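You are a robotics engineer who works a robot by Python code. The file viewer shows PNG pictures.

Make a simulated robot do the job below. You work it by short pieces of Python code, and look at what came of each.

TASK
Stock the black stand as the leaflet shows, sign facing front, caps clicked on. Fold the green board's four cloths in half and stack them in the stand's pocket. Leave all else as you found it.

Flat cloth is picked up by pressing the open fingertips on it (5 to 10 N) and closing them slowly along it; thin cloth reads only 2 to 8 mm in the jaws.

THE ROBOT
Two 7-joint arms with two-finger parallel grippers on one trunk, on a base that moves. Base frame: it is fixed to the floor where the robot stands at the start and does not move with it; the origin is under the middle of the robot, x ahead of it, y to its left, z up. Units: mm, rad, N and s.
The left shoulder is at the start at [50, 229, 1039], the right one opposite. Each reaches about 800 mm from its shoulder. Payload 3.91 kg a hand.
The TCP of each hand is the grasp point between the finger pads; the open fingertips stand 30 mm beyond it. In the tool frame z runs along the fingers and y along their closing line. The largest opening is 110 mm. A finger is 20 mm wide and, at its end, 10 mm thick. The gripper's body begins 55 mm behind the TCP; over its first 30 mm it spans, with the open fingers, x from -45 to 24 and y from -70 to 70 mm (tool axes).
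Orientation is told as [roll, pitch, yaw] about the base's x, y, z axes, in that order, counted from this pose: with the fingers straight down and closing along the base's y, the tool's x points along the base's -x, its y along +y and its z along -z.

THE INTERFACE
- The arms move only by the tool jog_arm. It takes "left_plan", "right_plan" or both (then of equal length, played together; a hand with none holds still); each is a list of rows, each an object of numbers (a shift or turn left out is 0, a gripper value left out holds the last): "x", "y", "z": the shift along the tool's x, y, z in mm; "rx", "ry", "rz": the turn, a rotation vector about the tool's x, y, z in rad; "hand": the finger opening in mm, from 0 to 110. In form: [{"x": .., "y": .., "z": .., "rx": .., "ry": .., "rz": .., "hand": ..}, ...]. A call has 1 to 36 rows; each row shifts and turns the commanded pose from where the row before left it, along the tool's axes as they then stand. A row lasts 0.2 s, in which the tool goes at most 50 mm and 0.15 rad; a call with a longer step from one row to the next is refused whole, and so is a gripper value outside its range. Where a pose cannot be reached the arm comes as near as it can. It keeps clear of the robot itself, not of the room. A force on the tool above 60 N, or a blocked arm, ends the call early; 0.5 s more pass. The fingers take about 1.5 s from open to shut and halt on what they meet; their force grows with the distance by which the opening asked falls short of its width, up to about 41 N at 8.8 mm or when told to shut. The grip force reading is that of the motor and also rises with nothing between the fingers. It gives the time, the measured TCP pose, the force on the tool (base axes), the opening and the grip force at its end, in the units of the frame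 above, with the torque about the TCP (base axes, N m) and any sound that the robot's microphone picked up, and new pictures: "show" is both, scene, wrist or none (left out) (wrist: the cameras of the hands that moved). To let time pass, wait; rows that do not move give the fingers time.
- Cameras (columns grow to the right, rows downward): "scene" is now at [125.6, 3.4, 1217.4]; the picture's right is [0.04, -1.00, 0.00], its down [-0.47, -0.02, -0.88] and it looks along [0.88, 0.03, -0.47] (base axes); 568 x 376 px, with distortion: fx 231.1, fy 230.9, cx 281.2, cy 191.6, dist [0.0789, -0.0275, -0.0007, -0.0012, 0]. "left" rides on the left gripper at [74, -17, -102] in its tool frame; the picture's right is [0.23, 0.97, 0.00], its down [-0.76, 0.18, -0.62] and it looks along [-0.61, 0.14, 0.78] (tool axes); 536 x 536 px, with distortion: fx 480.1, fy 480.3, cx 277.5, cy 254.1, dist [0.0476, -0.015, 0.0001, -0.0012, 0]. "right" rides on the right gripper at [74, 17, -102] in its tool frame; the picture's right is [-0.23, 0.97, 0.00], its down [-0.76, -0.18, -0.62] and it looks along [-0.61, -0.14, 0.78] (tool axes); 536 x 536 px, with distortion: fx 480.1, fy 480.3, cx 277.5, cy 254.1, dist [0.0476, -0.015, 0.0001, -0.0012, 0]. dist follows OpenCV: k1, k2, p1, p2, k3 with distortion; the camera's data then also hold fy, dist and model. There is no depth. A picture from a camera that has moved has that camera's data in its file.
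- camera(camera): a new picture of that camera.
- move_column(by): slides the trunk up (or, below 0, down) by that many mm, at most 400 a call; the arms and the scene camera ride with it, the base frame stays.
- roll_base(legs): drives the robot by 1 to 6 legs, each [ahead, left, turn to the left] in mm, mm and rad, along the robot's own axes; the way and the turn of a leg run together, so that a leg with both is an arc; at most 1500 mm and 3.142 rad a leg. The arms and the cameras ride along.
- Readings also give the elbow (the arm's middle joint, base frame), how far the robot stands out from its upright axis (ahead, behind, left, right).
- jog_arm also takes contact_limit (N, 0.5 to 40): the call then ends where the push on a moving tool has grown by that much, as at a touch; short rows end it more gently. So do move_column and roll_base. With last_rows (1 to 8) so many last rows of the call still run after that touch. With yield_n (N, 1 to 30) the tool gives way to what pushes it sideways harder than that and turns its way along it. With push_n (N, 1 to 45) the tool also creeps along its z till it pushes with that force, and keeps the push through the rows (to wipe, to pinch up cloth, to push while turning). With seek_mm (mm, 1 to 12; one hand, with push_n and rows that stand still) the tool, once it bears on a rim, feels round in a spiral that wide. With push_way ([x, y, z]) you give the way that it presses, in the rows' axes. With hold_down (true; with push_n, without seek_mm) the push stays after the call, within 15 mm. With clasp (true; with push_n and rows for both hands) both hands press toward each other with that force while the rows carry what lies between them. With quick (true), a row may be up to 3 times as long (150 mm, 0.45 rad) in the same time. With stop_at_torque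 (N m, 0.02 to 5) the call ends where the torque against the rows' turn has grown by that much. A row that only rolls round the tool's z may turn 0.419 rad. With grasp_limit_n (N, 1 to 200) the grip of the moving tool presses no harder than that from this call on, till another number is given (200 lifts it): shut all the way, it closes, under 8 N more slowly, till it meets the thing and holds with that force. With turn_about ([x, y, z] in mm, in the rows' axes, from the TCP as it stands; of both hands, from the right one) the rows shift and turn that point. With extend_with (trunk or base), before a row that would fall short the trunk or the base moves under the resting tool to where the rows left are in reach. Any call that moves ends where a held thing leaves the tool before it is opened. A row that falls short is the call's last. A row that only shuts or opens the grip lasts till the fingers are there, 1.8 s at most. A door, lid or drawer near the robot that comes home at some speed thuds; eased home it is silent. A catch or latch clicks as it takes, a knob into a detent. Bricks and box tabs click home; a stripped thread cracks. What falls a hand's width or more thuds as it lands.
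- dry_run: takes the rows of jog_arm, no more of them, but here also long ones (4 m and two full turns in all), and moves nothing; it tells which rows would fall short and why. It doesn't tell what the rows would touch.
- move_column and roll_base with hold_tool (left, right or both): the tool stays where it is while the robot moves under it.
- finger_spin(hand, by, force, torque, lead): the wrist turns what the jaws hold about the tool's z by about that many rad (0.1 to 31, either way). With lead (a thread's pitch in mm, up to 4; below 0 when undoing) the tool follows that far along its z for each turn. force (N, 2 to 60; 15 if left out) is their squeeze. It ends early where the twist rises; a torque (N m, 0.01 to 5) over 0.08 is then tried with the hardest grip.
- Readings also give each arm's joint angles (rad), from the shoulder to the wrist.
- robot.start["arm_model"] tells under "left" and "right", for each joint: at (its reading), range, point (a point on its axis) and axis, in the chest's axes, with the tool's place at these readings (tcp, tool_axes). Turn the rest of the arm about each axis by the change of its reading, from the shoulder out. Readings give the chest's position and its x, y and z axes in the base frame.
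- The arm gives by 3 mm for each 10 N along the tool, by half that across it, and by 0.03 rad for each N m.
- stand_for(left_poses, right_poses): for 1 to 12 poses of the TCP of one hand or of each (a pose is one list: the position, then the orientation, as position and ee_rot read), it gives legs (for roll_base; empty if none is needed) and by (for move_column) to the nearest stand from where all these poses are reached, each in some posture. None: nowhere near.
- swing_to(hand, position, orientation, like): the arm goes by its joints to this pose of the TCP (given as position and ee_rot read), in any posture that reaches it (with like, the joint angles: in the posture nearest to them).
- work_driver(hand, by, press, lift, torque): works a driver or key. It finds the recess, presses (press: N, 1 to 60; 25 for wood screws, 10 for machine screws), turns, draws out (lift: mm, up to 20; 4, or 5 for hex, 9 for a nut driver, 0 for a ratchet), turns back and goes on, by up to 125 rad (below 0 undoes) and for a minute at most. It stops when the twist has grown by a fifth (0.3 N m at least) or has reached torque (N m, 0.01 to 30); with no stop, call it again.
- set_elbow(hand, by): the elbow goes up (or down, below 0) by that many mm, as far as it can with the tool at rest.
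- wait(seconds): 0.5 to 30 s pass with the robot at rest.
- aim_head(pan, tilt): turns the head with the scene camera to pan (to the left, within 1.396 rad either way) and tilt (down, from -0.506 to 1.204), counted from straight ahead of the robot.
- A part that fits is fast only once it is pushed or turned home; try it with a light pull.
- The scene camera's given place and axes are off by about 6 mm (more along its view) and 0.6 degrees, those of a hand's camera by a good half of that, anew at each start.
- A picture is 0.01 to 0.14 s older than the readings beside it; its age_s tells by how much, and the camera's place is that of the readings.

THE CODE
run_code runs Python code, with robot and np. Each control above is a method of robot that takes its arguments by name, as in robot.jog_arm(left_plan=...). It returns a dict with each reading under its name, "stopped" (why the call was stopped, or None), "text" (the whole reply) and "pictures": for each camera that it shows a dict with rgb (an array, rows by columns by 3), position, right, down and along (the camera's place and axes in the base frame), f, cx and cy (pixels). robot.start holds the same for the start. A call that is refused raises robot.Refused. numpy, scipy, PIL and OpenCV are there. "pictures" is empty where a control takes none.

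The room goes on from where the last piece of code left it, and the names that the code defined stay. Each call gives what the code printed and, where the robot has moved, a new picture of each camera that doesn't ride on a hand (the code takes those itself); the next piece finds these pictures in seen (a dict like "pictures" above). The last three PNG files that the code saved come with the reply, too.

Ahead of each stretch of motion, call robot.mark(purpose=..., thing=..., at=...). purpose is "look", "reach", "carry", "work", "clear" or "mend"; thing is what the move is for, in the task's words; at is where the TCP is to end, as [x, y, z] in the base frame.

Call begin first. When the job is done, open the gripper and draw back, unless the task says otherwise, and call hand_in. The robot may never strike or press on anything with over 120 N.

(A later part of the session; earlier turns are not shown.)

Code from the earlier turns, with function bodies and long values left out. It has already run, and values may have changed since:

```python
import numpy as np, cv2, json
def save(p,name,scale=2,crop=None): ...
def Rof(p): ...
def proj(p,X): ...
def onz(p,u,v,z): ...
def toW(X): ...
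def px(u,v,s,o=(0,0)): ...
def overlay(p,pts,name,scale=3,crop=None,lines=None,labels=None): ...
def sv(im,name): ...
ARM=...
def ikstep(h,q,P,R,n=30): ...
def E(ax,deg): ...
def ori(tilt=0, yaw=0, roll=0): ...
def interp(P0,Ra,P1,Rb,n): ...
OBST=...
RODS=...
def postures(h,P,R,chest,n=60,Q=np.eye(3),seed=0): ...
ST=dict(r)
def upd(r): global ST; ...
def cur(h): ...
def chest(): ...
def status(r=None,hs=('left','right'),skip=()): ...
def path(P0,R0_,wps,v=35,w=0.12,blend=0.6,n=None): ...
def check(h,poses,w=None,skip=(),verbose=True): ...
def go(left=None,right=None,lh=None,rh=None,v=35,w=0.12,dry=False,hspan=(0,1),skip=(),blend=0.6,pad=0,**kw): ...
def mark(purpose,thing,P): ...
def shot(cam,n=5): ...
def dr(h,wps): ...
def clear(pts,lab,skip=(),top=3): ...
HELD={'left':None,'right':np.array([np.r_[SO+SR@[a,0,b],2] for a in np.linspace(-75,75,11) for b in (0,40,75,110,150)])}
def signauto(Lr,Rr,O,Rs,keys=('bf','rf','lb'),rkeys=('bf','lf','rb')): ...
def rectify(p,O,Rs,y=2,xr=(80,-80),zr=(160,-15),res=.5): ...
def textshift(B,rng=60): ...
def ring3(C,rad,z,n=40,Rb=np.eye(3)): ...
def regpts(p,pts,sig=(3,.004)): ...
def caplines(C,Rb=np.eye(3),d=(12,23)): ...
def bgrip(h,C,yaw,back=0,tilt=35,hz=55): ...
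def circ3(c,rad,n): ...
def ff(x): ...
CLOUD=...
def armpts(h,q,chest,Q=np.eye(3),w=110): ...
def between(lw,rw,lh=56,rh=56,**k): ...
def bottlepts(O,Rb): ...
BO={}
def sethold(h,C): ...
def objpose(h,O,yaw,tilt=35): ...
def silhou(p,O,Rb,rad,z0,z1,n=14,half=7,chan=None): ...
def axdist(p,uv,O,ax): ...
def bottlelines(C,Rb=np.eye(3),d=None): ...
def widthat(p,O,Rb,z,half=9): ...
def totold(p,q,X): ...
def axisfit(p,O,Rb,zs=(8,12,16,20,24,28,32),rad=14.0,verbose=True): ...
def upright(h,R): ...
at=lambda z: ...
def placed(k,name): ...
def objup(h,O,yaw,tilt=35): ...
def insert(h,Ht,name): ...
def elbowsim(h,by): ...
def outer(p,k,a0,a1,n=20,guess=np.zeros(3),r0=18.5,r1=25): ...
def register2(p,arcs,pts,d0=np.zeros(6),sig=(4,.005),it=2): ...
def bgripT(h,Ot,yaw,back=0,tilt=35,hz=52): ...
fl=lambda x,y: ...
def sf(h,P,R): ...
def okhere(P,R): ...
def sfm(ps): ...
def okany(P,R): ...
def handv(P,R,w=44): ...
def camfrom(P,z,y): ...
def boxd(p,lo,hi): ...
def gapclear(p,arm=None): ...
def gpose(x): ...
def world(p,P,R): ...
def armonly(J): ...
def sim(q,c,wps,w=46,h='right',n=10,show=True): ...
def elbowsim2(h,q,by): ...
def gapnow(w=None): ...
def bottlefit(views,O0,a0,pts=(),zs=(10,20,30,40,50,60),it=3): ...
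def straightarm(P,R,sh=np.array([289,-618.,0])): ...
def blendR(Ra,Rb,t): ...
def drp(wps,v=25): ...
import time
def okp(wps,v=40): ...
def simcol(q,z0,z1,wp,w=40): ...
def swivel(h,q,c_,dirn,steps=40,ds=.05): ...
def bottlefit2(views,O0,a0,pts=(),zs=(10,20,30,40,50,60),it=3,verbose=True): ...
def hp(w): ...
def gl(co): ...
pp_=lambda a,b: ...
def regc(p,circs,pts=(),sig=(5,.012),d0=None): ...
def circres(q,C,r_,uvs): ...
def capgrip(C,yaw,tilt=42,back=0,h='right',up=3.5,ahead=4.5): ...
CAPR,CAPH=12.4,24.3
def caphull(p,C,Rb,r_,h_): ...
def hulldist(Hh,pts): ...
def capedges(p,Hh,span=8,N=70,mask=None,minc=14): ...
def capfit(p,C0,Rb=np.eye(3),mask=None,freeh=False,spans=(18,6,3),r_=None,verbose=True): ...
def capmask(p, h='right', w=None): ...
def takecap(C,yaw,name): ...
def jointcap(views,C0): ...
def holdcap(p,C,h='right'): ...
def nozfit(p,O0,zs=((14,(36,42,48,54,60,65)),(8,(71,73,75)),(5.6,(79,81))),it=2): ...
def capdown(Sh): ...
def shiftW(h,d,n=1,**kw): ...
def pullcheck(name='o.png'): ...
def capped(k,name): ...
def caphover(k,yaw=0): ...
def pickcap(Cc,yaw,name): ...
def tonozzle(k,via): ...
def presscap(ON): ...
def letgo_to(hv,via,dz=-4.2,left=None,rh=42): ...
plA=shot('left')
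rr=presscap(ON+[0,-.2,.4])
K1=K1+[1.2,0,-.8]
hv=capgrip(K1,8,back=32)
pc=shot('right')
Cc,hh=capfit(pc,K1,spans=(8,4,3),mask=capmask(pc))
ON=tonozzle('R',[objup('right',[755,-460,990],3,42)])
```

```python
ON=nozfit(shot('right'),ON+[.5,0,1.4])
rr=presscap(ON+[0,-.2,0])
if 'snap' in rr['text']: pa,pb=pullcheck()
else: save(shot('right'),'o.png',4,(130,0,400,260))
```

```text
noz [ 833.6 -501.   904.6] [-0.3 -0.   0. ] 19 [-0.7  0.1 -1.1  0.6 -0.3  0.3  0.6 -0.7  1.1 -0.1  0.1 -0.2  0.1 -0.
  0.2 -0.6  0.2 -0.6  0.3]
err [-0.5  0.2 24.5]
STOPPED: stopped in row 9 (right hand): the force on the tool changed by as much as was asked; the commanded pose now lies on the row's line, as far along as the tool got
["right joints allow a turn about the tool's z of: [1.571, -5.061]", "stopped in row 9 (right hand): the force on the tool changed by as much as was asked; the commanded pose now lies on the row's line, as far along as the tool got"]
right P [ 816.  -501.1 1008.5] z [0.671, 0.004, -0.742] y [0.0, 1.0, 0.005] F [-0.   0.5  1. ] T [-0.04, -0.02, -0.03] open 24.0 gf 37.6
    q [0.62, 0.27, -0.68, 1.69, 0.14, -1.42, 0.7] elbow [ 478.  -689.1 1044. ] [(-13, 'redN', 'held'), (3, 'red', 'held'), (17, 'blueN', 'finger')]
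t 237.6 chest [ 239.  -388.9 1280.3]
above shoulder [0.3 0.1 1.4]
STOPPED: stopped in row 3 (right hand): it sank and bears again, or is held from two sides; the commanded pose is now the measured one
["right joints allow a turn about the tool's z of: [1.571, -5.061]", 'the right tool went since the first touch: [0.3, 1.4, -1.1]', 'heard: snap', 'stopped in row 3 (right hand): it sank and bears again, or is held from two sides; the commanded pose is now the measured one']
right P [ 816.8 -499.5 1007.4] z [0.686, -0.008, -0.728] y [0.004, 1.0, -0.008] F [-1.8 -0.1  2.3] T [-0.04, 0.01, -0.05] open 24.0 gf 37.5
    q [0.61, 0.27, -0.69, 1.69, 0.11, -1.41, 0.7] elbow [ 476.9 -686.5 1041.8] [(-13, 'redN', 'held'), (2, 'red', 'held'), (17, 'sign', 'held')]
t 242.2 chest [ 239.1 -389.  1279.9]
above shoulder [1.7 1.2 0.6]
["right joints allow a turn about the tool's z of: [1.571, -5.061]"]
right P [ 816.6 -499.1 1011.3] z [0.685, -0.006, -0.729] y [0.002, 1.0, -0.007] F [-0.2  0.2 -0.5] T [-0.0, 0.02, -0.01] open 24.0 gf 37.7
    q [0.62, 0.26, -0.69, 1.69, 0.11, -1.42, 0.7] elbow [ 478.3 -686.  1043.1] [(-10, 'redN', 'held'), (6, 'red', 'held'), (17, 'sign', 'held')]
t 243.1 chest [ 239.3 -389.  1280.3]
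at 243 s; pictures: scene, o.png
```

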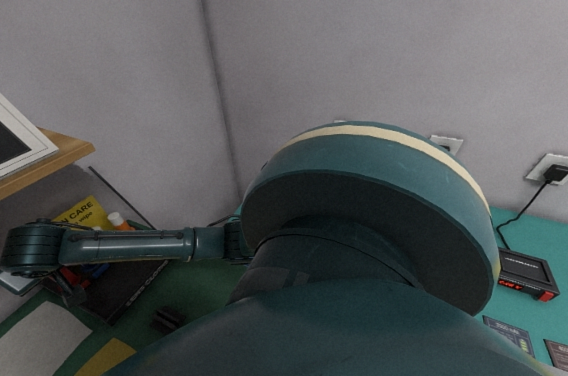

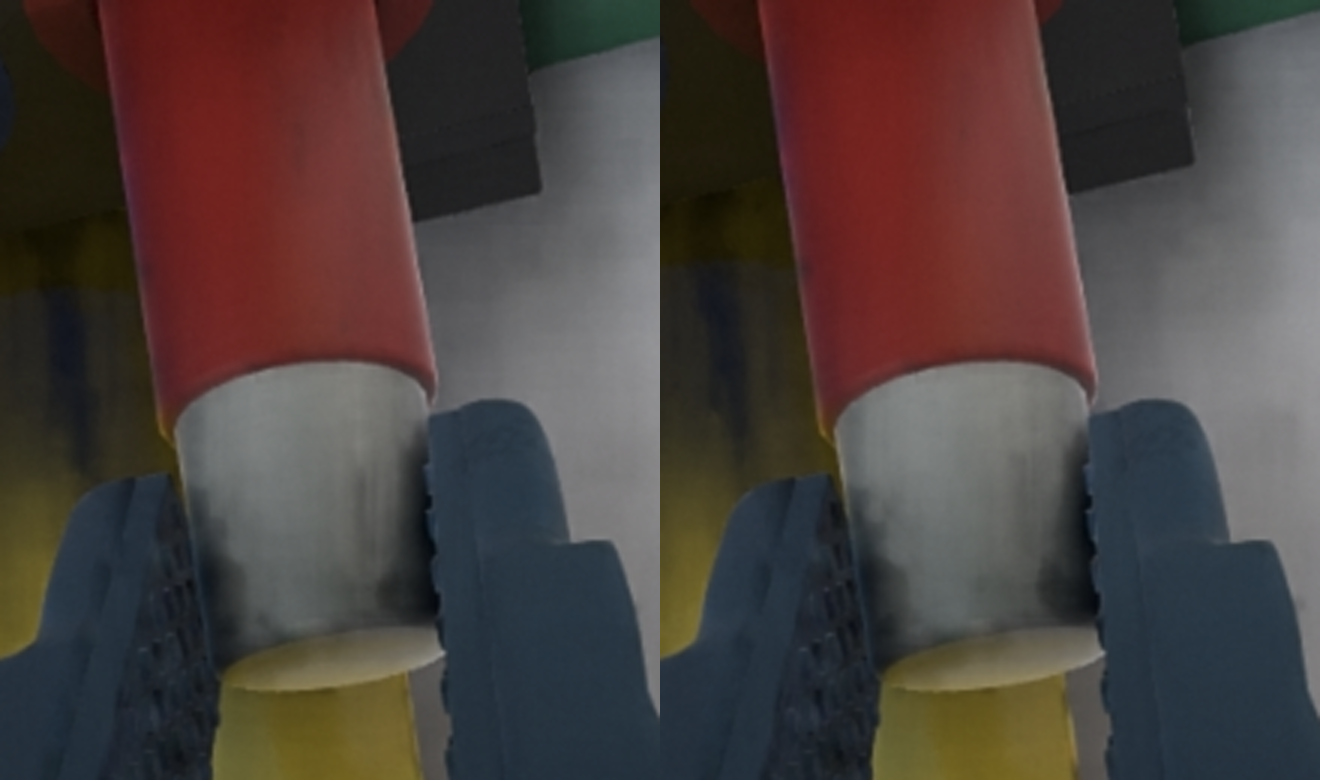

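```python
capped('R','red')
print({k:v for k,v in OBST.items()}); print(RODS['rodL'],RODS['rodR'],list(CLOUD.keys()))
SG={'left':1,'right':-1}
def cpose(h,u,v,z,beta=0,half=56,alpha=0,yaw=0):
    R=E('z',yaw)@E('y',-beta)@ori(alpha,-90*SG[h]);F=np.array([u,v,z],float)+E('z',yaw)@np.array([0,SG[h]*half,0.])
    return F-30*R[:,2],R
print(cpose('left',600,-384,893,30),cpose('right',600,-384,893,30))
```

```text
{'shelf': ([693, -637, 1222], [915, -155, 1246]), 'leaflet': ([720, -625, 1246], [915, -175, 1480]), 'wall': ([906, -2000, 0], [1200, 2000, 2500]), 'board': ([487, -706, 864], [905, -94, 892]), 'brackR': ([852, -604, 1163], [910, -582, 1225]), 'brackL': ([852, -212, 1163], [910, -188, 1225]), 'teal': ([-600, -1400, 0], [668, -690, 862]), 'device': ([200, -1300, 830], [800, -920, 975]), 'dresser': ([465, -85, 0], [900, 900, 895]), 'stand': ([688, -676, 892], [891, -475, 922]), 'holder': ([560, -552, 892], [618, -506, 915]), 'sign': ([864, -651, 922], [876, -498, 1049]), 'handles': ([0, -700, 600], [125, -655, 830])}
(array([688., -98., 892.]), array([ 905.,  -98., 1090.]), 4) (array([ 793., -695.,  892.]), array([ 908., -695., 1090.]), 4) ['fan']
(array([ 585., -328.,  919.]), array([[-0. ,  0.9,  0.5],
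       [ 1. ,  0. ,  0. ],
       [-0. ,  0.5, -0.9]])) (array([ 585., -440.,  919.]), array([[-0. , -0.9,  0.5],
       [-1. ,  0. ,  0. ],
       [-0. , -0.5, -0.9]]))
at 243 s; pictures: none, as the robot has not moved
```

```python
CL={'yellow':(596,-384),'white':(790,-380),'pink':(592,-196),'purple':(789,-196)}
def cycle(h,uc,vc,al=0):
    W_=[cpose(h,uc,vc,893,0,alpha=al)]
    if uc<700: W_+=[cpose(h,uc+5,vc,975,3,alpha=al),cpose(h,650,-480,980,14,alpha=al),cpose(h,715,-575,980,26,alpha=al)]
    else: W_+=[cpose(h,uc-15,vc,945,14,alpha=al),cpose(h,uc-40,vc-30,978,28,alpha=al),cpose(h,750,-530,978,30,alpha=al)]
    return W_+[cpose(h,790,-575,962,30,alpha=al),cpose(h,735,-575,908,35,alpha=al),cpose(h,700,-575,960,25,alpha=al)]
def simcyc(h,q,cz,W_,n=4):
    c_=np.array([239.4,-389,cz]);Q_=chest()[1];worst=(1e9,);me=0;lim=9;m=ARM[h];els=[]
    for i in range(len(W_)):
        seg=interp(*W_[i-1],*W_[i],n) if i else [W_[0]]
        for a,b in seg:
            q,e,er,J=ikstep(h,q,Q_.T@(a-c_),Q_.T@b);me=max(me,e+er*300);lim=min(lim,np.minimum(q-m['rng'][:,0],m['rng'][:,1]-q)[[0,1,2,3,4,5,6]].min())
            pts,lab=armpts(h,q,c_,Q_,20);k=np.array([l not in('finger','held') for l in lab])
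            o=clear(pts[k],[l for l,kk in zip(lab,k) if kk],top=1)[0]
            if o[0]<worst[0]: worst=o+(i,)
        els.append(Q_@J[3]+c_)
    return worst,round(me),round(lim,2),els,q
HELD['right']=None
t0=time.time()
for cz in (1050,1130,1200,1280):
    for name,(uc,vc) in CL.items():
        for h in ('left','right'):
            al=15 if (name=='purple' and h=='right') else 0
            W_=cycle(h,uc,vc,al);c_=np.array([239.4,-389,cz])
            ps=postures(h,*W_[0],c_,n=26,Q=chest()[1]);ps=[p for p in ps if p[0][5]<0 and abs(p[0][4])<2.2 and p[0][3]>.2];res=[];last=-1e9
            for q_,el,mg in ps:
                if el[2]-last<35 or SG[h]*(el[1]-(-389))<-150: continue
                last=el[2];w_,me,lim,els,_=simcyc(h,q_,cz,W_,n=3);res.append('%d:%d%s/%s e%d l%.1f'%(el[2],w_[0],w_[1],w_[2],me,lim))
            print(cz,name,h,res)
    if time.time()-t0>100: break
```

```text
1050 yellow left ['1000:0fan/upper e0 l0.0', '1067:2fan/upper e0 l0.2', '1146:15fan/upper e0 l0.2']
1050 yellow right ['1001:1device/upper e0 l0.0', '1069:25device/upper e0 l0.2', '1146:30shelf/wrist e0 l0.3']
1050 white left ['1014:17shelf/wrist e0 l0.1', '1074:2fan/upper e0 l0.2', '1118:14fan/upper e0 l0.2']
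1050 white right ['1017:-5device/upper e0 l0.1', '1075:17shelf/wrist e0 l0.3', '1116:17shelf/wrist e0 l0.3']
1050 pink left ['1014:-1fan/upper e0 l0.0', '1112:30shelf/wrist e0 l0.2']
1050 pink right ['1000:0device/upper e0 l0.0', '1095:30shelf/wrist e0 l0.2', '1135:30shelf/wrist e0 l0.2']
1050 purple left ['1009:-34fan/fore e0 l0.1', '1059:-35fan/fore e0 l0.2', '1119:-34fan/fore e0 l0.2']
1050 purple right ['1008:-12holder/upper e0 l0.0', '1044:-15device/upper e0 l0.1', '1086:23shelf/wrist e0 l0.2']
1130 yellow left ['1013:2fan/upper e0 l0.0', '1104:-1fan/upper e0 l0.2', '1183:8fan/upper e0 l0.2']
1130 yellow right ['1012:30shelf/wrist e0 l0.0', '1105:30shelf/wrist e0 l0.3', '1183:30shelf/wrist e0 l0.3']
1130 white left ['1062:4fan/upper e0 l0.2', '1115:-2fan/upper e0 l0.2', '1157:13fan/upper e0 l0.2']
1130 white right ['1063:17shelf/wrist e0 l0.2', '1116:17shelf/wrist e0 l0.3', '1156:14shelf/fore e0 l0.3']
1130 pink left ['1044:0fan/upper e0 l0.0', '1100:-1fan/upper e0 l0.2', '1167:29shelf/fore e0 l0.2', '1319:37fan/cam e332 l0.1']
1130 pink right ['1032:30shelf/wrist e0 l0.0', '1128:30shelf/wrist e0 l0.2', '1166:30shelf/wrist e0 l0.2', '1254:30shelf/wrist e0 l0.0']
1130 purple left ['1056:-37fan/fore e0 l0.1', '1106:-39fan/fore e0 l0.2', '1166:-37fan/fore e0 l0.2']
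1130 purple right ['1042:-4teal/upper e0 l0.0', '1082:23shelf/wrist e0 l0.2', '1123:23shelf/fore e0 l0.2']
1200 yellow left ['1050:19fan/upper e0 l0.1', '1138:4fan/upper e0 l0.2', '1214:11fan/upper e0 l0.2']
1200 yellow right ['1051:30shelf/wrist e0 l0.1', '1139:30shelf/wrist e0 l0.3', '1213:30shelf/wrist e0 l0.3']
1200 white left ['1014:17shelf/wrist e0 l0.0', '1101:9fan/upper e0 l0.2', '1151:4fan/upper e0 l0.2', '1190:3shelf/fore e0 l0.2']
1200 white right ['1017:2board/upper e20 l0.0', '1103:17shelf/wrist e0 l0.3', '1152:17shelf/wrist e0 l0.3', '1188:2shelf/fore e0 l0.3']
1200 pink left ['1100:16fan/upper e0 l0.1', '1148:4fan/upper e0 l0.2', '1217:23shelf/fore e0 l0.2', '1280:19shelf/flange e357 l0.1', '1349:24shelf/flange e359 l0.1']
1200 pink right ['1033:30shelf/wrist e0 l0.0', '1073:30shelf/wrist e0 l0.1', '1157:30shelf/wrist e0 l0.2', '1278:25shelf/fore e0 l0.0']
1200 purple left ['1012:1fan/cam e0 l0.0', '1100:-38fan/fore e0 l0.2', '1148:-34fan/fore e0 l0.2', '1205:-34fan/fore e0 l0.2', '1270:-4fan/fore e0 l0.0']
1200 purple right ['1085:21board/upper e0 l0.0', '1122:23shelf/wrist e0 l0.1']
1280 yellow left ['1039:30shelf/wrist e0 l0.0', '1104:30shelf/wrist e0 l0.2', '1178:17fan/upper e0 l0.2', '1245:18shelf/fore e0 l0.1', '1344:13shelf/fore e0 l0.0']
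1280 yellow right ['1018:30shelf/wrist e0 l0.0', '1103:30shelf/wrist e0 l0.2', '1178:30shelf/wrist e0 l0.4', '1244:28shelf/fore e0 l0.4', '1346:21shelf/fore e0 l0.0']
1280 white left ['1076:17shelf/wrist e0 l0.0', '1121:17shelf/wrist e0 l0.2', '1192:7shelf/fore e0 l0.2']
1280 white right ['1079:17shelf/wrist e0 l0.0', '1126:17shelf/wrist e0 l0.4', '1193:6shelf/fore e0 l0.4']
1280 pink left ['1010:30shelf/wrist e0 l0.0', '1161:30shelf/wrist e0 l0.2', '1200:18fan/upper e0 l0.2', '1269:18shelf/fore e0 l0.1', '1370:-10shelf/body e388 l0.0']
1280 pink right ['1036:30shelf/wrist e0 l0.0', '1117:30shelf/wrist e0 l0.2', '1190:30shelf/wrist e0 l0.2', '1274:22shelf/fore e0 l0.0']
1280 purple left ['1048:1fan/cam e0 l0.0', '1154:-32fan/fore e0 l0.2', '1195:-31fan/fore e0 l0.2', '1245:-22fan/fore e0 l0.2', '1298:1fan/cam e0 l0.0']
1280 purple right []
at 243 s; pictures: none, as the robot has not moved
```

```python
c,Q=chest()
print(CLOUD['fan'].min(0),CLOUD['fan'].max(0))
ql=np.array(ST['left_joint angles'])
sw=swivel('left',ql,c,np.array([0,0,-1.]),70)
for qq,el in sw[3::5]: print(np.round(qq,2),el,clear(*armpts('left',qq,c,Q,80),top=1))
HL=cpose('left',596,-384,950);HR=cpose('right',596,-384,950)
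qh=ql.copy()
for a,b in interp(*cur('left'),*HL,8): qh=ikstep('left',qh,Q.T@(a-c),Q.T@b)[0]
print('at hover')
for qq,el in swivel('left',qh,c,np.array([0,0,-1.]),60)[3::5]: print(np.round(qq,2),el,clear(*armpts('left',qq,c,Q,46),top=1))
P,R=cur('right');CW=[(P+[-62,0,2],R),((690,-490,1000),E('y',-22)@ori(10,45)),HR]
check('right',path(*cur('right'),CW,30),46);print(dr('right',CW))
```

```text
[618.  -60.8 978. ] [ 702.  213. 1252.]
[ 1.8  1.  -2.   2.3  1.5 -1.3 -0.3] [ 475.2   85.2 1321.2] [(86, 'fan', 'cam')]
[ 1.7  1.  -1.9  2.3  1.5 -1.4 -0.3] [ 471.4   90.9 1294.8] [(86, 'fan', 'cam')]
[ 1.5  1.  -1.7  2.3  1.4 -1.5 -0.3] [ 467.5   93.9 1269.7] [(86, 'fan', 'cam')]
[ 1.4  1.  -1.5  2.3  1.4 -1.6 -0.3] [ 463.5   94.5 1245.4] [(86, 'fan', 'cam')]
[ 1.2  1.  -1.4  2.3  1.4 -1.6 -0.3] [ 459.2   92.9 1220.9] [(86, 'fan', 'cam')]
[ 1.1  1.  -1.2  2.3  1.3 -1.7 -0.3] [ 454.6   88.7 1195.5] [(86, 'fan', 'cam')]
[ 0.9  0.9 -1.   2.3  1.3 -1.8 -0.4] [ 449.3   81.5 1168.7] [(86, 'fan', 'cam')]
[ 0.8  0.9 -0.9  2.3  1.2 -1.9 -0.4] [ 443.3   70.2 1140. ] [(86, 'fan', 'cam')]
[ 0.7  0.8 -0.7  2.3  1.2 -2.  -0.4] [ 437.6   56.8 1114.8] [(86, 'fan', 'cam')]
[ 0.7  0.8 -0.7  2.3  1.2 -2.  -0.4] [ 437.6   56.8 1114.8] [(86, 'fan', 'cam')]
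[ 0.7  0.8 -0.7  2.3  1.2 -2.  -0.4] [ 437.6   56.8 1114.8] [(86, 'fan', 'cam')]
[ 0.7  0.8 -0.7  2.3  1.2 -2.  -0.4] [ 437.6   56.8 1114.8] [(86, 'fan', 'cam')]
[ 0.7  0.8 -0.7  2.3  1.2 -2.  -0.4] [ 437.6   56.8 1114.8] [(86, 'fan', 'cam')]
[ 0.7  0.8 -0.7  2.3  1.2 -2.  -0.4] [ 437.6   56.8 1114.8] [(86, 'fan', 'cam')]
at hover
[ 1.6  0.4 -2.   2.   1.4 -1.2  0. ] [ 578.8  -48.8 1280.1] [(43, 'fan', 'upper')]
[ 1.5  0.5 -1.8  2.   1.4 -1.3 -0. ] [ 572.1  -37.8 1244.9] [(25, 'fan', 'upper')]
[ 1.3  0.5 -1.7  2.   1.3 -1.5 -0.1] [ 562.9  -31.9 1210.1] [(18, 'fan', 'upper')]
[ 1.2  0.5 -1.5  2.   1.2 -1.6 -0.1] [ 551.3  -30.8 1176. ] [(22, 'fan', 'upper')]
[ 1.1  0.5 -1.4  2.   1.1 -1.7 -0.1] [ 537.5  -34.3 1143. ] [(33, 'fan', 'upper')]
[ 0.9  0.5 -1.2  2.   1.  -1.8 -0.2] [ 521.7  -42.6 1111.6] [(49, 'fan', 'upper')]
[ 0.8  0.4 -1.1  2.   0.9 -1.9 -0.3] [ 504.2  -55.5 1082.4] [(57, 'board', 'finger')]
[ 0.7  0.3 -1.   2.   0.8 -2.  -0.4] [ 485.4  -72.6 1056.2] [(57, 'board', 'finger')]
[ 0.7  0.3 -1.   2.   0.8 -2.  -0.4] [ 484.7  -73.3 1055.4] [(57, 'board', 'finger')]
[ 0.7  0.3 -1.   2.   0.8 -2.  -0.4] [ 484.7  -73.3 1055.4] [(57, 'board', 'finger')]
[ 0.7  0.3 -1.   2.   0.8 -2.  -0.4] [ 484.7  -73.3 1055.4] [(57, 'board', 'finger')]
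[ 0.7  0.3 -1.   2.   0.8 -2.  -0.4] [ 484.7  -73.3 1055.4] [(57, 'board', 'finger')]
check right 19 rows; ikerr 0.0 [(13, ('blueN', 'finger')), (13, ('redN', 'finger')), (25, ('blue', 'finger')), (25, ('red', 'finger')), (42, ('stand', 'finger'))] q [0.76, 0.35, -1.07, 1.97, 0.89, -1.95, -0.29] elbow [ 501.2 -707.7 1071.1]
every row is in reach
at 243 s; pictures: scene
```

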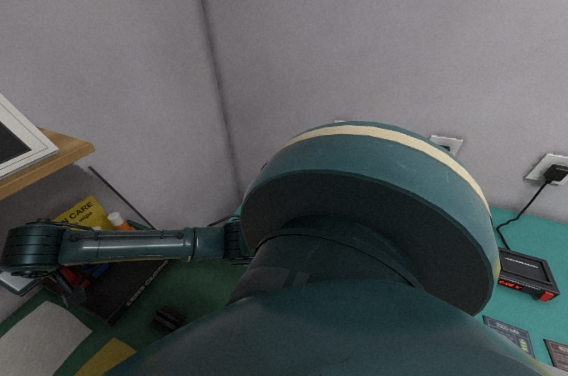

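```python
P,R=cur('right');mark('clear','cap',P+[-60,0,2]);t=R.T@np.array([0,0,-2.1]);row=dict(zip('xyz',t.tolist()))
rr=upd(robot.jog_arm(right_plan=[row,row,{'hand':28},{'hand':35}]));HELD['right']=None;print(toW(rr['right_contact_force']),rr['right_opening'])
HL=cpose('left',596,-384,945);HR=cpose('right',596,-384,945)
mark('reach','yellow cloth',HL[0])
rr=upd(robot.set_elbow(hand='left',by=-185));status(rr,('left',))
P,R=cur('right');CW=[(P+[-64,0,4],R),((690,-500,1000),E('y',-22)@ori(10,45)),((610,-470,985),E('y',-3)@ori(0,84)),HR]
LW=[((580,-260,1005),ori(0,-91)),HL]
check('left',path(*cur('left'),LW,30),80);check('right',path(*cur('right'),CW,30),46);between(LW,CW,lh=46,rh=46,v=30)
go(left=LW,right=CW,lh=44,rh=44,v=30,dry=True)
```

```text
[0.1 0.5 0. ] 34.8
left P [ 559.9 -190.2 1044.3] z [-0.005, 0.0, -1.0] y [0.999, -0.038, -0.005] F [-1.2 -2.5  2.5] T [0.32, -0.12, 0.04] open 79.9 gf 0.1
    q [0.87, 0.92, -0.98, 2.33, 1.27, -1.84, -0.37] elbow [ 447.5   78.1 1160. ] [(86, 'fan', 'cam'), (92, 'shelf', 'wrist'), (119, 'leaflet', 'wrist')]
t 246.4 chest [ 239.3 -389.  1281.4]
check left 7 rows; ikerr 0.0 [(52, ('board', 'finger')), (57, ('fan', 'upper')), (72, ('shelf', 'wrist')), (78, ('fan', 'fore')), (108, ('leaflet', 'wrist'))] q [0.87, 0.43, -1.21, 1.98, 0.99, -1.82, -0.22] elbow [ 514.3  -45.8 1100.9]
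check right 19 rows; ikerr 0.0 [(11, ('blueN', 'finger')), (11, ('redN', 'finger')), (22, ('blue', 'finger')), (22, ('red', 'finger')), (42, ('stand', 'finger'))] q [0.75, 0.35, -1.07, 1.96, 0.88, -1.93, -0.29] elbow [ 499.1 -708.4 1070.3]
between arms (32, 18, 'wrist', 'wrist')
check left 19 rows; ikerr 0.0 [(53, ('board', 'finger')), (57, ('fan', 'upper')), (72, ('shelf', 'wrist')), (77, ('fan', 'fore')), (87, ('fan', 'cam'))] q [0.87, 0.43, -1.21, 1.98, 0.99, -1.82, -0.22] elbow [ 514.4  -45.8 1101. ]
check right 19 rows; ikerr 0.0 [(10, ('redN', 'finger')), (12, ('blueN', 'finger')), (21, ('red', 'finger')), (22, ('blue', 'finger')), (42, ('stand', 'finger'))] q [0.75, 0.35, -1.07, 1.96, 0.88, -1.93, -0.29] elbow [ 499.1 -708.4 1070.3]
every row is in reach
at 246 s; pictures: scene
```

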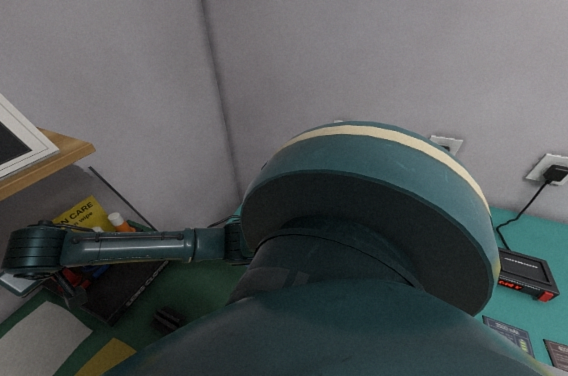

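```python
mark('reach','yellow cloth',HR[0])
rr=go(left=LW,right=CW,lh=44,rh=44,v=30,hspan=(.3,1),pad=1);status(rr)
mark('look','cloths',HR[0])
rr=upd(robot.aim_head(pan=-0.05,tilt=0.85))
pr=shot('right');pl=shot('left');ps_=shot('scene');save(pr,'r.png',2);save(pl,'l.png',2);save(ps_,'s.png',2.5)
```

```text
["left joints allow a turn about the tool's z of: [2.967, -3.316]", "right joints allow a turn about the tool's z of: [3.316, -2.967]"]
left P [ 597.1 -326.8  975.4] z [-0.0, 0.002, -1.0] y [1.0, 0.002, -0.0] F [-1.1 -2.3  2.7] T [0.29, -0.1, 0.03] open 43.9 gf 0.1
    q [0.95, 0.46, -1.29, 1.98, 1.05, -1.76, -0.18] elbow [ 525.   -39.5 1119. ] [(45, 'fan', 'upper'), (53, 'board', 'finger'), (72, 'shelf', 'wrist')]
right P [ 595.8 -440.1  975.3] z [0.002, 0.0, -1.0] y [-1.0, -0.002, -0.002] F [-2.8  1.6 -1.7] T [-0.23, -0.36, 0.05] open 43.9 gf 0.1
    q [0.94, 0.43, -1.28, 1.96, 1.04, -1.78, -0.18] elbow [ 527.6 -728.5 1114.1] [(53, 'board', 'finger'), (65, 'holder', 'finger'), (72, 'stand', 'finger')]
t 250.9 chest [ 239.3 -389.  1280.8]
at 253 s; pictures: scene, r.png, l.png, s.png
```

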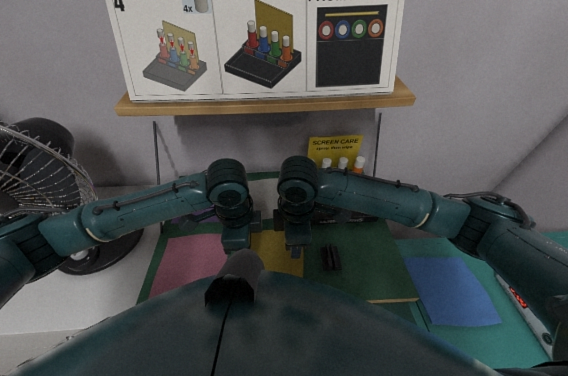

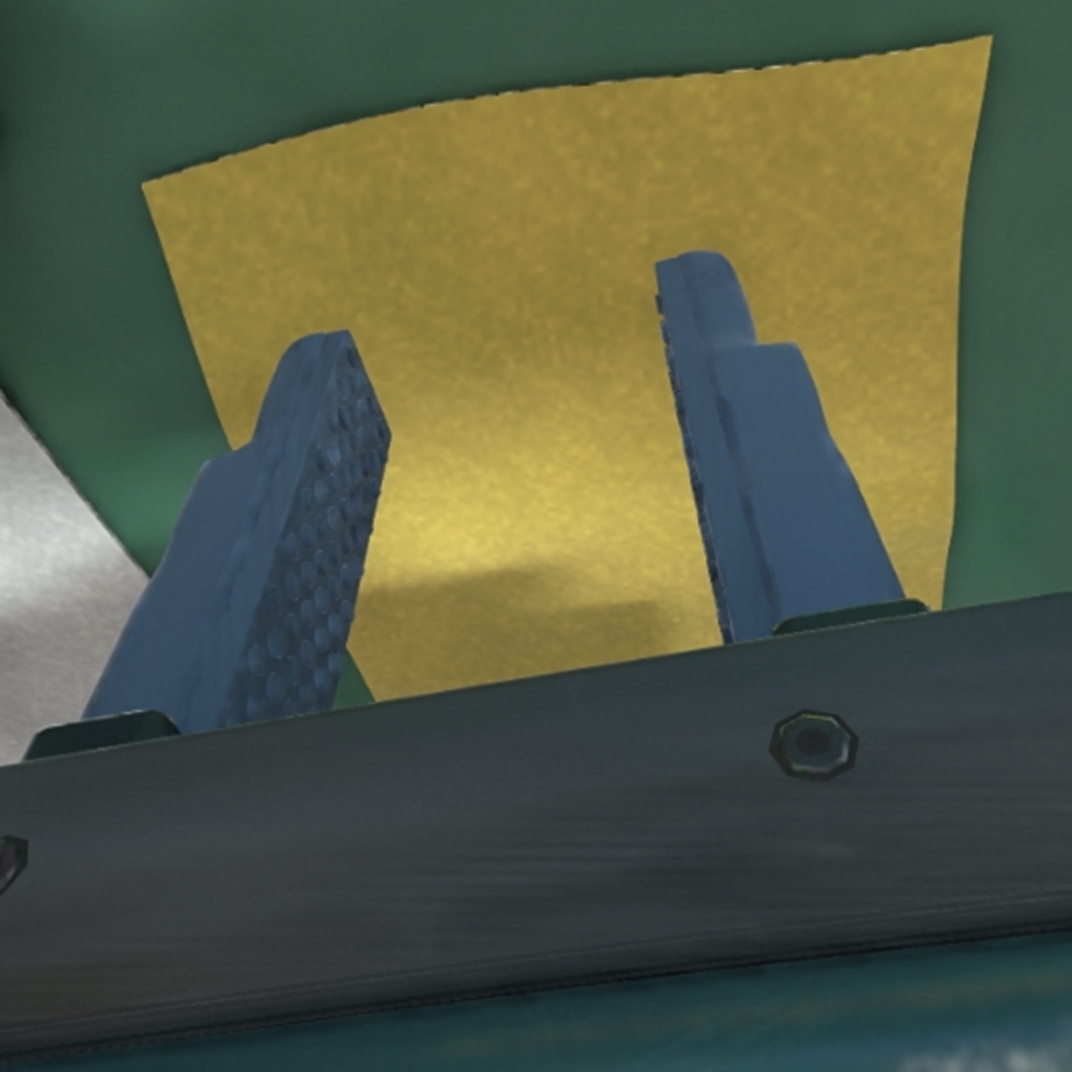

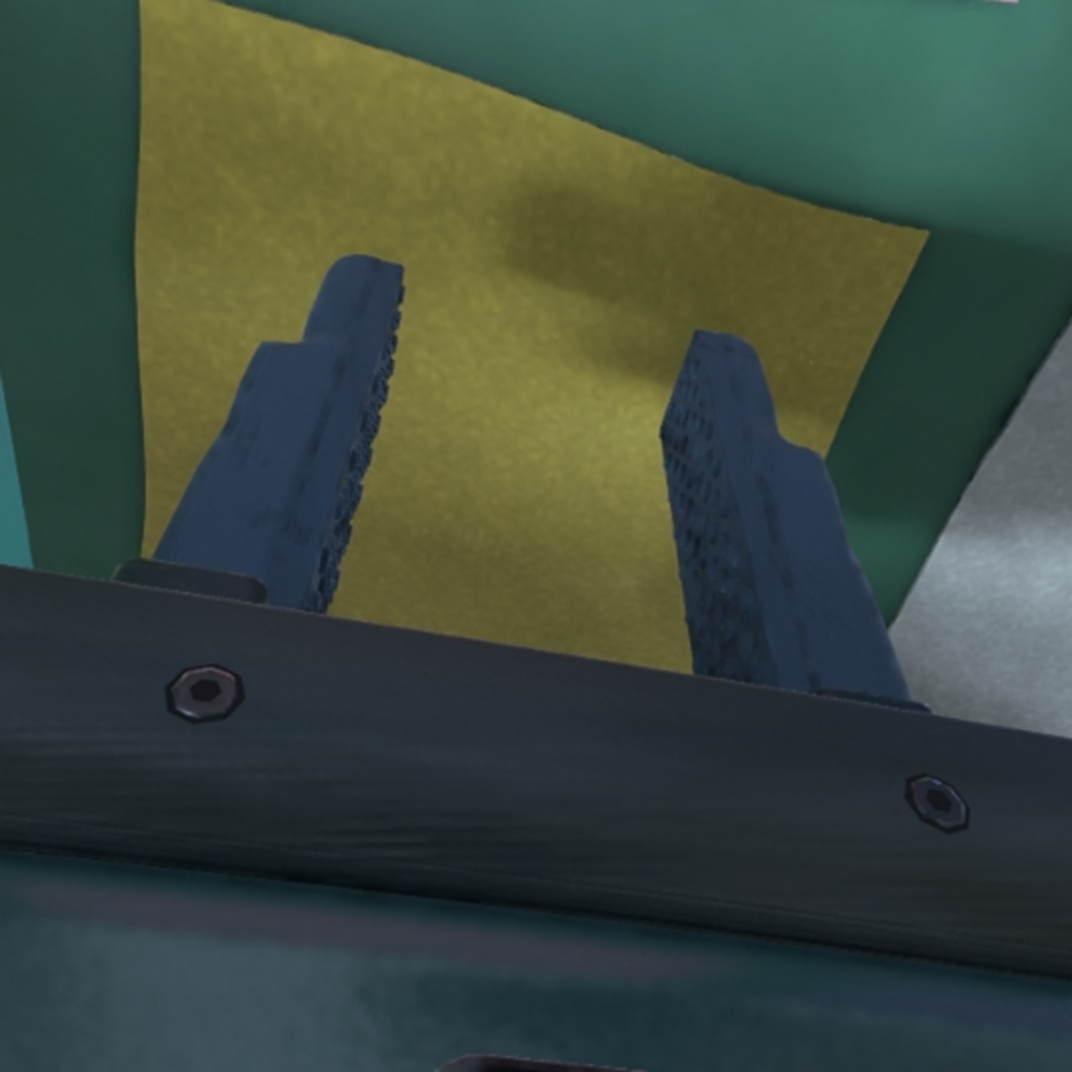

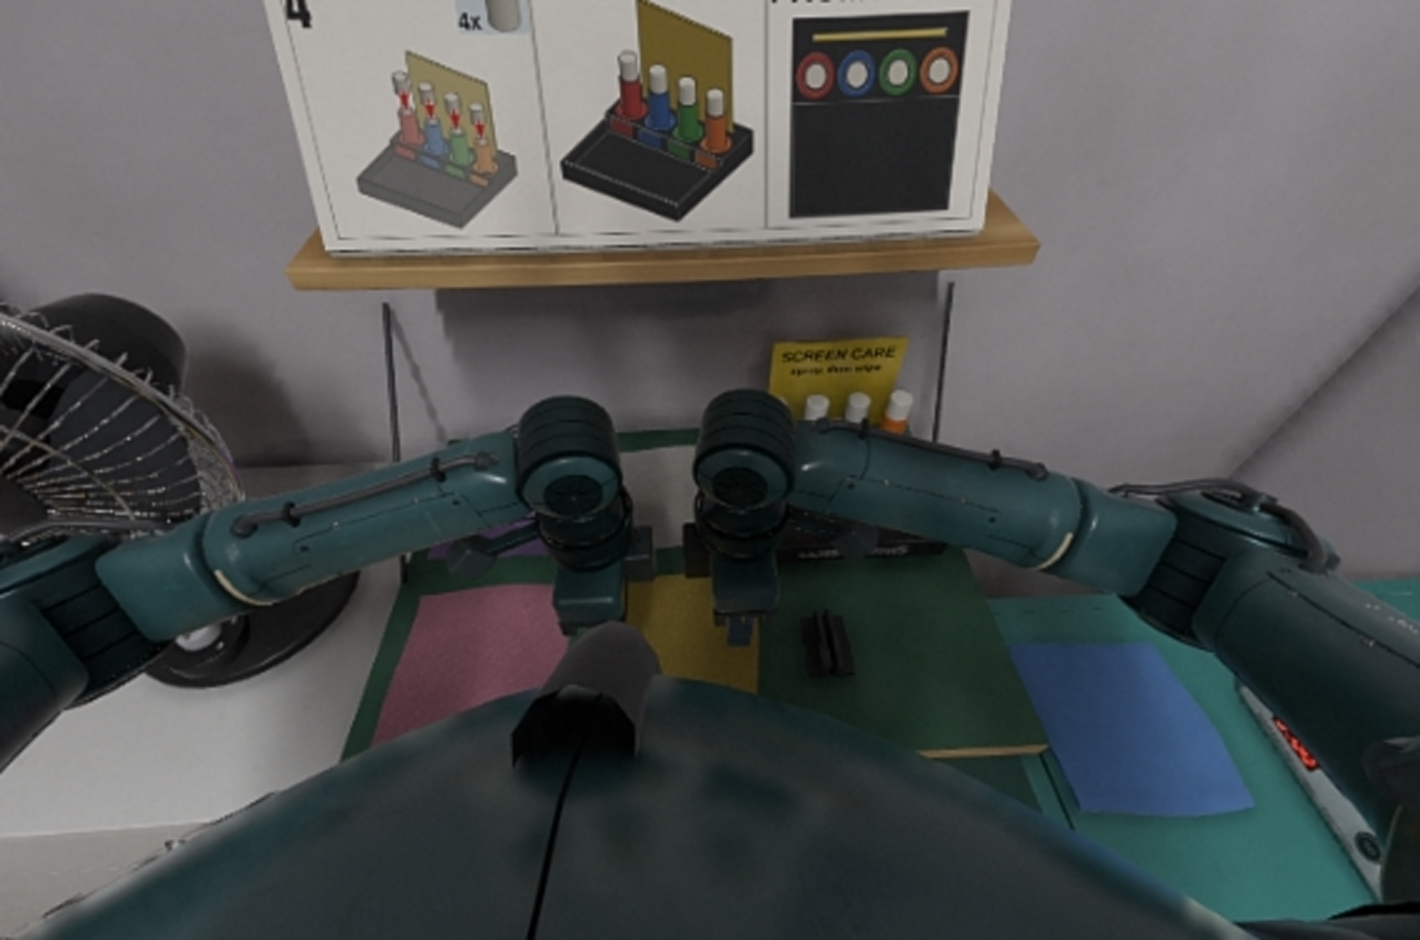

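```python
def topview(p,z,u0,u1,v0,v1,s=3):
    us=np.arange(u1,u0,-1/s);vs=np.arange(v1,v0,-1/s);U,V=np.meshgrid(us,vs,indexing='ij')
    X=np.c_[U.ravel(),V.ravel(),np.full(U.size,z)];uv=proj(p,X).astype(np.float32);ok=((X-p['position'])@Rof(p)[2]>20)
    uv[~ok]=-10
    im=cv2.remap(p['rgb'],uv[:,0].reshape(U.shape),uv[:,1].reshape(U.shape),cv2.INTER_LINEAR).copy()
    for u_ in np.arange(np.ceil(u0/20)*20,u1,20):
        y=int((u1-u_)*s);cv2.putText(im,str(int(u_)),(0,y+4),0,.38,(255,255,255),1)
        for v_ in np.arange(np.ceil(v0/20)*20,v1,20): cv2.circle(im,(int((v1-v_)*s),y),1,(255,0,255),-1)
    for v_ in np.arange(np.ceil(v0/40)*40,v1,40): cv2.putText(im,str(int(v_)),(int((v1-v_)*s)-16,12),0,.38,(255,255,255),1)
    return im
ZB={'right':897.5,'left':896.}
sv(np.hstack([topview(pl,ZB['left'],500,700,-480,-280),topview(pr,ZB['right'],500,700,-480,-280)]),'t.png')
print('right',[onz(pr,px(a,b,2),ZB['right']) for a,b in ((141,185),(993,35),(570,84),(957,400),(205,380))])
print('left',[onz(pl,px(a,b,2),ZB['left']) for a,b in ((929,231),(141,0),(200,0),(540,103),(136,260),(146,500),(850,400))])
print('plA',[onz(plA,px(a,b,2),896) for a,b in ((363,452),)])
```

```text
Traceback (most recent call last):
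  File "code158", line 13, in <module>
    print('right',[onz(pr,px(a,b,2),ZB['right']) for a,b in ((141,185),(993,35),(570,84),(957,400),(205,380))])
                   ~~~^^^^^^^^^^^^^^^^^^^^^^^^^^
TypeError: onz() missing 1 required positional argument: 'z'
at 253 s; pictures: t.png
```

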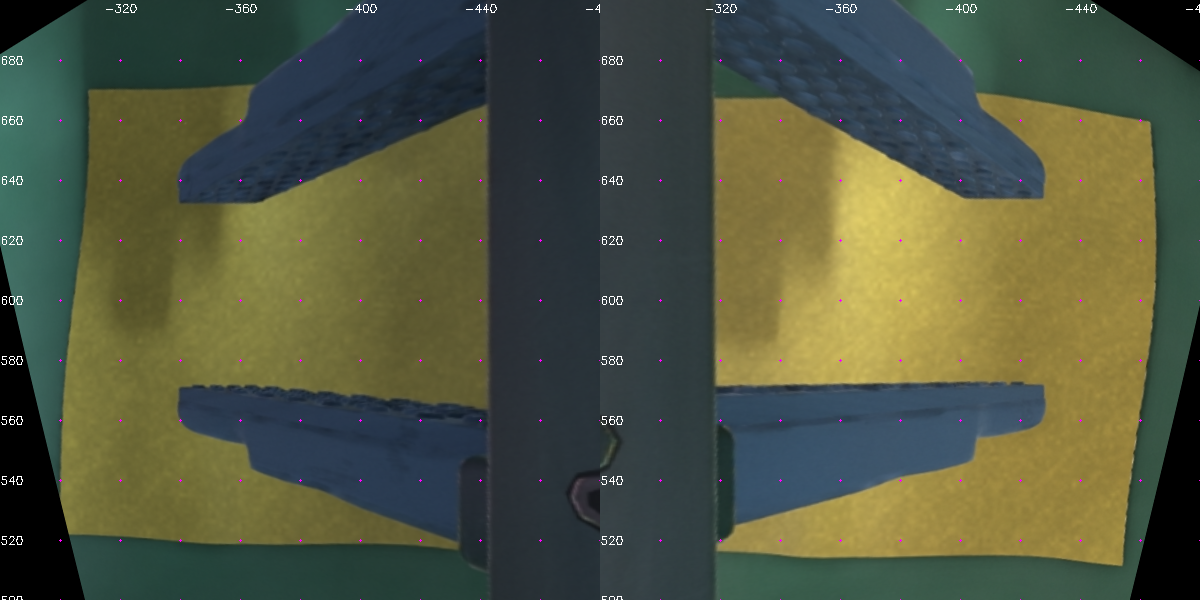

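```python
def fpose(h,F,beta=0,yaw=0,alpha=0):
    R=E('z',yaw)@E('y',-beta)@ori(alpha,-90*SG[h]);return np.array(F,float)-30*R[:,2],R
def tips(h): P,R=cur(h);return P+30*R[:,2]
PL,PR_,yw=np.array([595.5,-329.]),np.array([588.5,-440.]),-2.8
mark('reach','yellow cloth',fpose('right',[*PR_,897],0,yw)[0])
rr=go(left=[fpose('left',[*PL,903],0,yw)],right=[fpose('right',[*PR_,905],0,yw)],v=18,pad=1)
rr=go(left=[fpose('left',[*PL,888],0,yw)],right=[fpose('right',[*PR_,890],0,yw)],v=3,contact_limit=2.5,pad=1);status(rr,skip=('board',));print(tips('left'),tips('right'))
pr=shot('right');pl=shot('left');sv(np.hstack([pl['rgb'],pr['rgb']]),'t.png')
```

```text
STOPPED: stopped in row 6 (right hand): the force on the tool changed by as much as was asked; the commanded pose now lies on the row's line, as far along as the tool got
["left joints allow a turn about the tool's z of: [2.967, -3.665]", "right joints allow a turn about the tool's z of: [3.491, -3.142]", "stopped in row 6 (right hand): the force on the tool changed by as much as was asked; the commanded pose now lies on the row's line, as far along as the tool got"]
left P [ 595.7 -328.8  924.9] z [-0.002, -0.002, -1.0] y [0.999, -0.046, -0.002] F [0.1 0.1 0.1] T [-0.0, 0.02, -0.01] open 43.9 gf 0.1
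    q [0.89, 0.46, -1.36, 1.9, 0.96, -1.65, -0.27] elbow [ 513.7  -40.  1103. ] [(57, 'fan', 'upper'), (105, 'shelf', 'wrist'), (141, 'leaflet', 'wrist')]
right P [ 588.4 -440.   926. ] z [-0.002, 0.0, -1.0] y [-0.999, 0.054, 0.002] F [-0.6 -0.5  1. ] T [0.02, -0.05, 0.02] open 43.9 gf 0.1
    q [0.86, 0.44, -1.34, 1.91, 0.93, -1.68, -0.15] elbow [ 511.6 -730.  1094. ] [(53, 'holder', 'finger'), (69, 'stand', 'finger'), (109, 'shelf', 'wrist')]
t 255.5 chest [ 239.3 -389.1 1280.7]
[ 595.7 -328.9  894.9] [ 588.4 -440.   896. ]
at 255 s; pictures: scene, t.png
```

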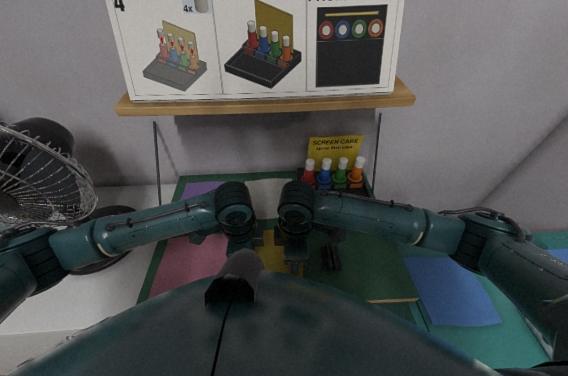

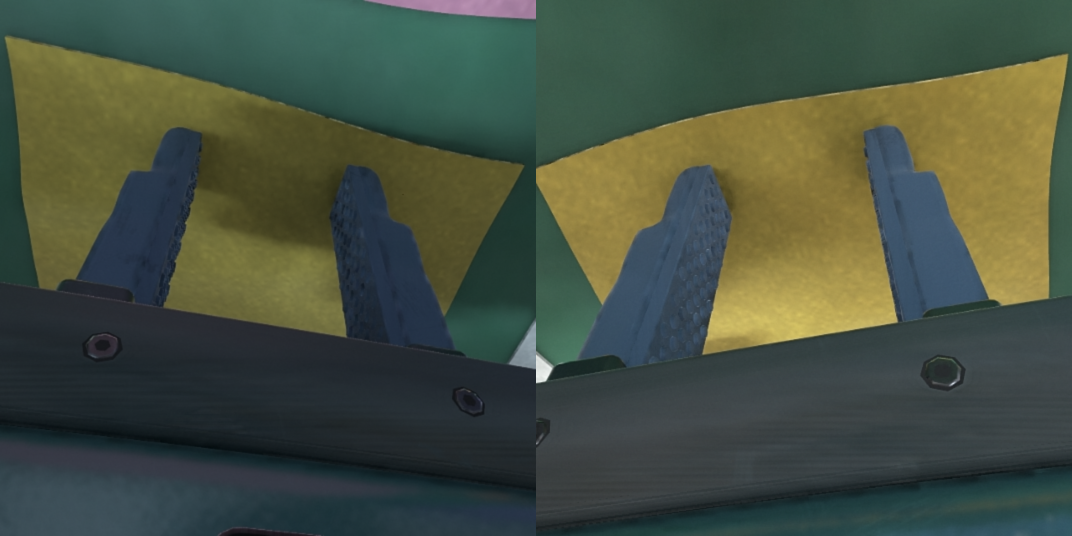

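```python
mark('work','yellow cloth',cur('right')[0])
rr=upd(robot.jog_arm(left_plan=[{'x':0}]*6,right_plan=[{'x':0}]*6,push_n=7));status(rr,skip=('board',));print(tips('left'),tips('right'))
```

```text
["left joints allow a turn about the tool's z of: [2.967, -3.665]", "right joints allow a turn about the tool's z of: [3.491, -3.142]"]
left P [ 595.8 -328.9  924.5] z [-0.004, -0.002, -1.0] y [0.999, -0.046, -0.004] F [-0.2  0.7  7.5] T [0.08, 0.15, -0.01] open 43.9 gf 0.1
    q [0.89, 0.46, -1.36, 1.89, 0.96, -1.65, -0.27] elbow [ 513.7  -40.  1103. ] [(58, 'fan', 'upper'), (105, 'shelf', 'wrist'), (141, 'leaflet', 'wrist')]
right P [ 588.4 -440.   925.8] z [-0.002, 0.0, -1.0] y [-0.999, 0.052, 0.002] F [-0.4 -1.   4.4] T [0.02, -0.03, 0.02] open 43.9 gf 0.0
    q [0.85, 0.44, -1.34, 1.91, 0.93, -1.68, -0.16] elbow [ 511.6 -730.  1094. ] [(52, 'holder', 'finger'), (69, 'stand', 'finger'), (109, 'shelf', 'wrist')]
t 256.9 chest [ 238.5 -389.  1280.7]
[ 595.7 -328.9  894.5] [ 588.4 -440.   895.8]
at 257 s; pictures: scene
```

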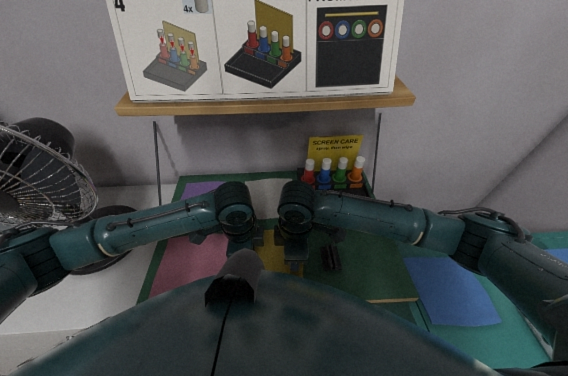

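```python
z0={'x':0}
rr=upd(robot.jog_arm(left_plan=[{'rx':.006},z0,z0,{'hand':40},{'hand':36},{'hand':32},{'hand':28},z0],right_plan=[z0,z0,z0,{'hand':40},{'hand':36},{'hand':32},{'hand':28},z0],push_n=7));status(rr,skip=('board',));print(tips('left'),tips('right'))
pr=shot('right');pl=shot('left');sv(cv2.resize(np.hstack([pl['rgb'][:380],pr['rgb'][:380]]),None,fx=1.6,fy=1.6,interpolation=cv2.INTER_CUBIC),'t.png')
```

```text
["left joints allow a turn about the tool's z of: [2.967, -3.665]", "right joints allow a turn about the tool's z of: [3.491, -3.142]"]
left P [ 595.6 -329.2  924.4] z [-0.004, 0.002, -1.0] y [0.999, -0.046, -0.004] F [-0.7  1.   9. ] T [0.06, 0.05, -0.01] open 27.8 gf 2.0
    q [0.89, 0.45, -1.36, 1.89, 0.96, -1.65, -0.27] elbow [ 513.   -40.9 1103.1] [(58, 'fan', 'upper'), (105, 'shelf', 'wrist'), (141, 'leaflet', 'wrist')]
right P [ 587.9 -439.6  925.5] z [-0.005, 0.004, -1.0] y [-0.999, 0.048, 0.005] F [-1.7 -1.3  6.5] T [0.01, 0.02, -0.01] open 27.8 gf 2.2
    q [0.85, 0.43, -1.33, 1.91, 0.94, -1.68, -0.16] elbow [ 511.6 -730.  1094. ] [(54, 'holder', 'finger'), (76, 'stand', 'body'), (109, 'shelf', 'wrist')]
t 259.7 chest [ 238.2 -389.  1280.8]
[ 595.5 -329.1  894.4] [ 587.8 -439.5  895.5]
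at 260 s; pictures: scene, t.png
```

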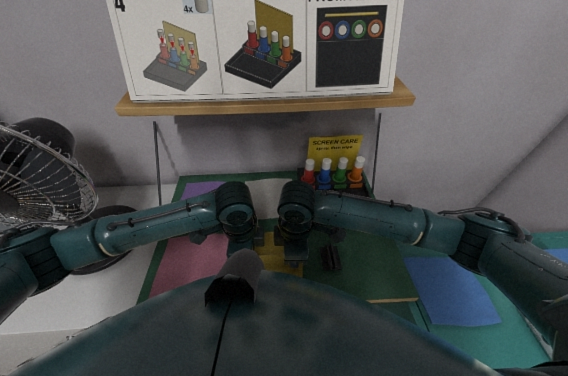

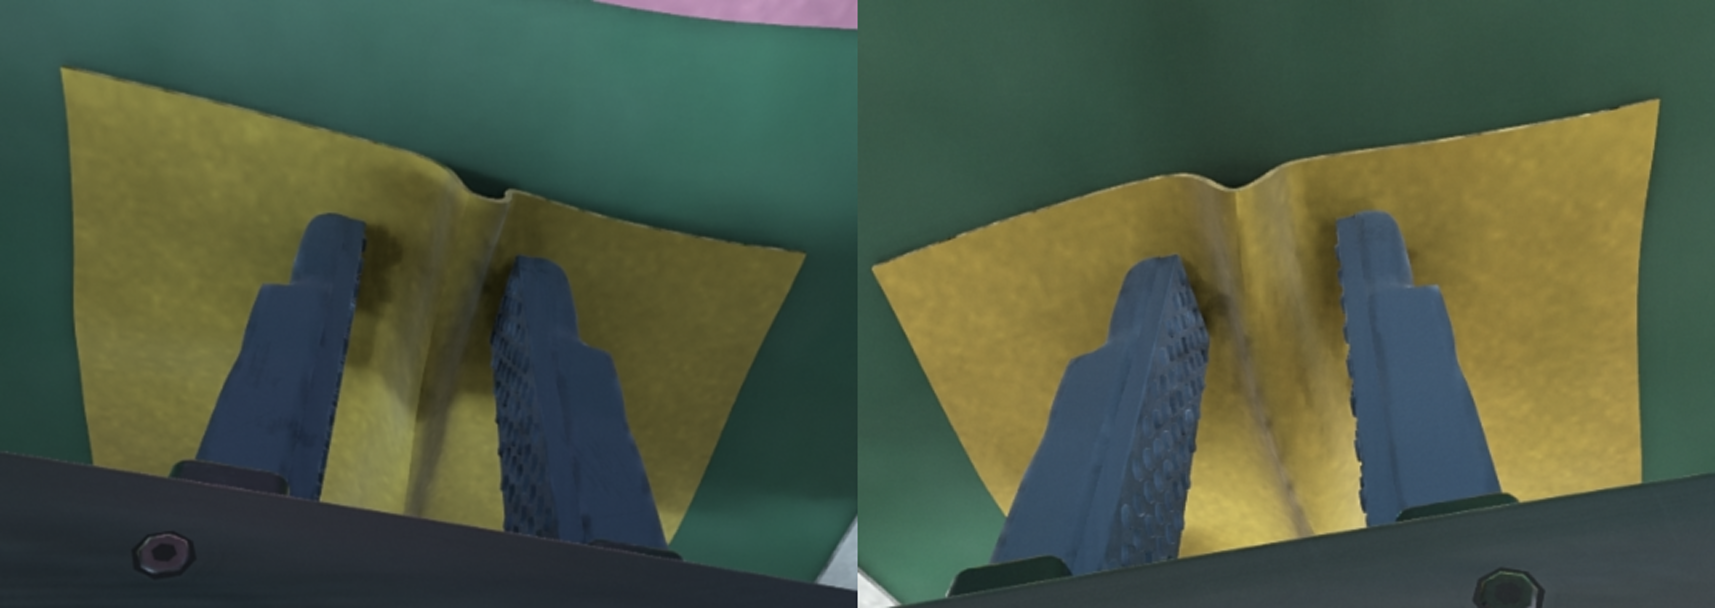

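```python
rows=[{'hand':24},{'hand':20},{'hand':16},{'hand':12},{'hand':0},z0,z0]
rr=upd(robot.jog_arm(left_plan=rows,right_plan=rows,push_n=7));status(rr,skip=('board',));print(tips('left'),tips('right'))
def both(name='t.png',fx=1.6):
    pr=shot('right');pl=shot('left');sv(cv2.resize(np.hstack([pl['rgb'][:380],pr['rgb'][:380]]),None,fx=fx,fy=fx,interpolation=cv2.INTER_CUBIC),name);return pl,pr
pl,pr=both()
sv(np.hstack([topview(pl,894.5,500,700,-420,-280),topview(pr,895.7,500,700,-480,-340)]),'t2.png')
```

```text
["left joints allow a turn about the tool's z of: [2.967, -3.665]", "right joints allow a turn about the tool's z of: [3.491, -3.142]"]
left P [ 595.3 -329.9  924.3] z [0.002, 0.002, -1.0] y [0.999, -0.046, 0.002] F [-0.4  0.5  6.5] T [0.04, 0.02, 0.0] open 2.6 gf 4.8
    q [0.89, 0.45, -1.36, 1.89, 0.96, -1.65, -0.27] elbow [ 514.1  -41.3 1102. ] [(58, 'fan', 'upper'), (105, 'shelf', 'wrist'), (141, 'leaflet', 'wrist')]
right P [ 587.5 -439.6  925.7] z [-0.005, 0.007, -1.0] y [-0.999, 0.05, 0.005] F [-2.7  0.6  6.3] T [-0.01, -0.01, 0.01] open 4.1 gf 8.7
    q [0.85, 0.44, -1.33, 1.91, 0.94, -1.68, -0.16] elbow [ 511.2 -730.9 1094.1] [(54, 'holder', 'finger'), (76, 'stand', 'body'), (109, 'shelf', 'wrist')]
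t 266.9 chest [ 238.2 -388.9 1280.8]
[ 595.4 -329.8  894.3] [ 587.3 -439.4  895.7]
at 267 s; pictures: scene, t.png, t2.png
```

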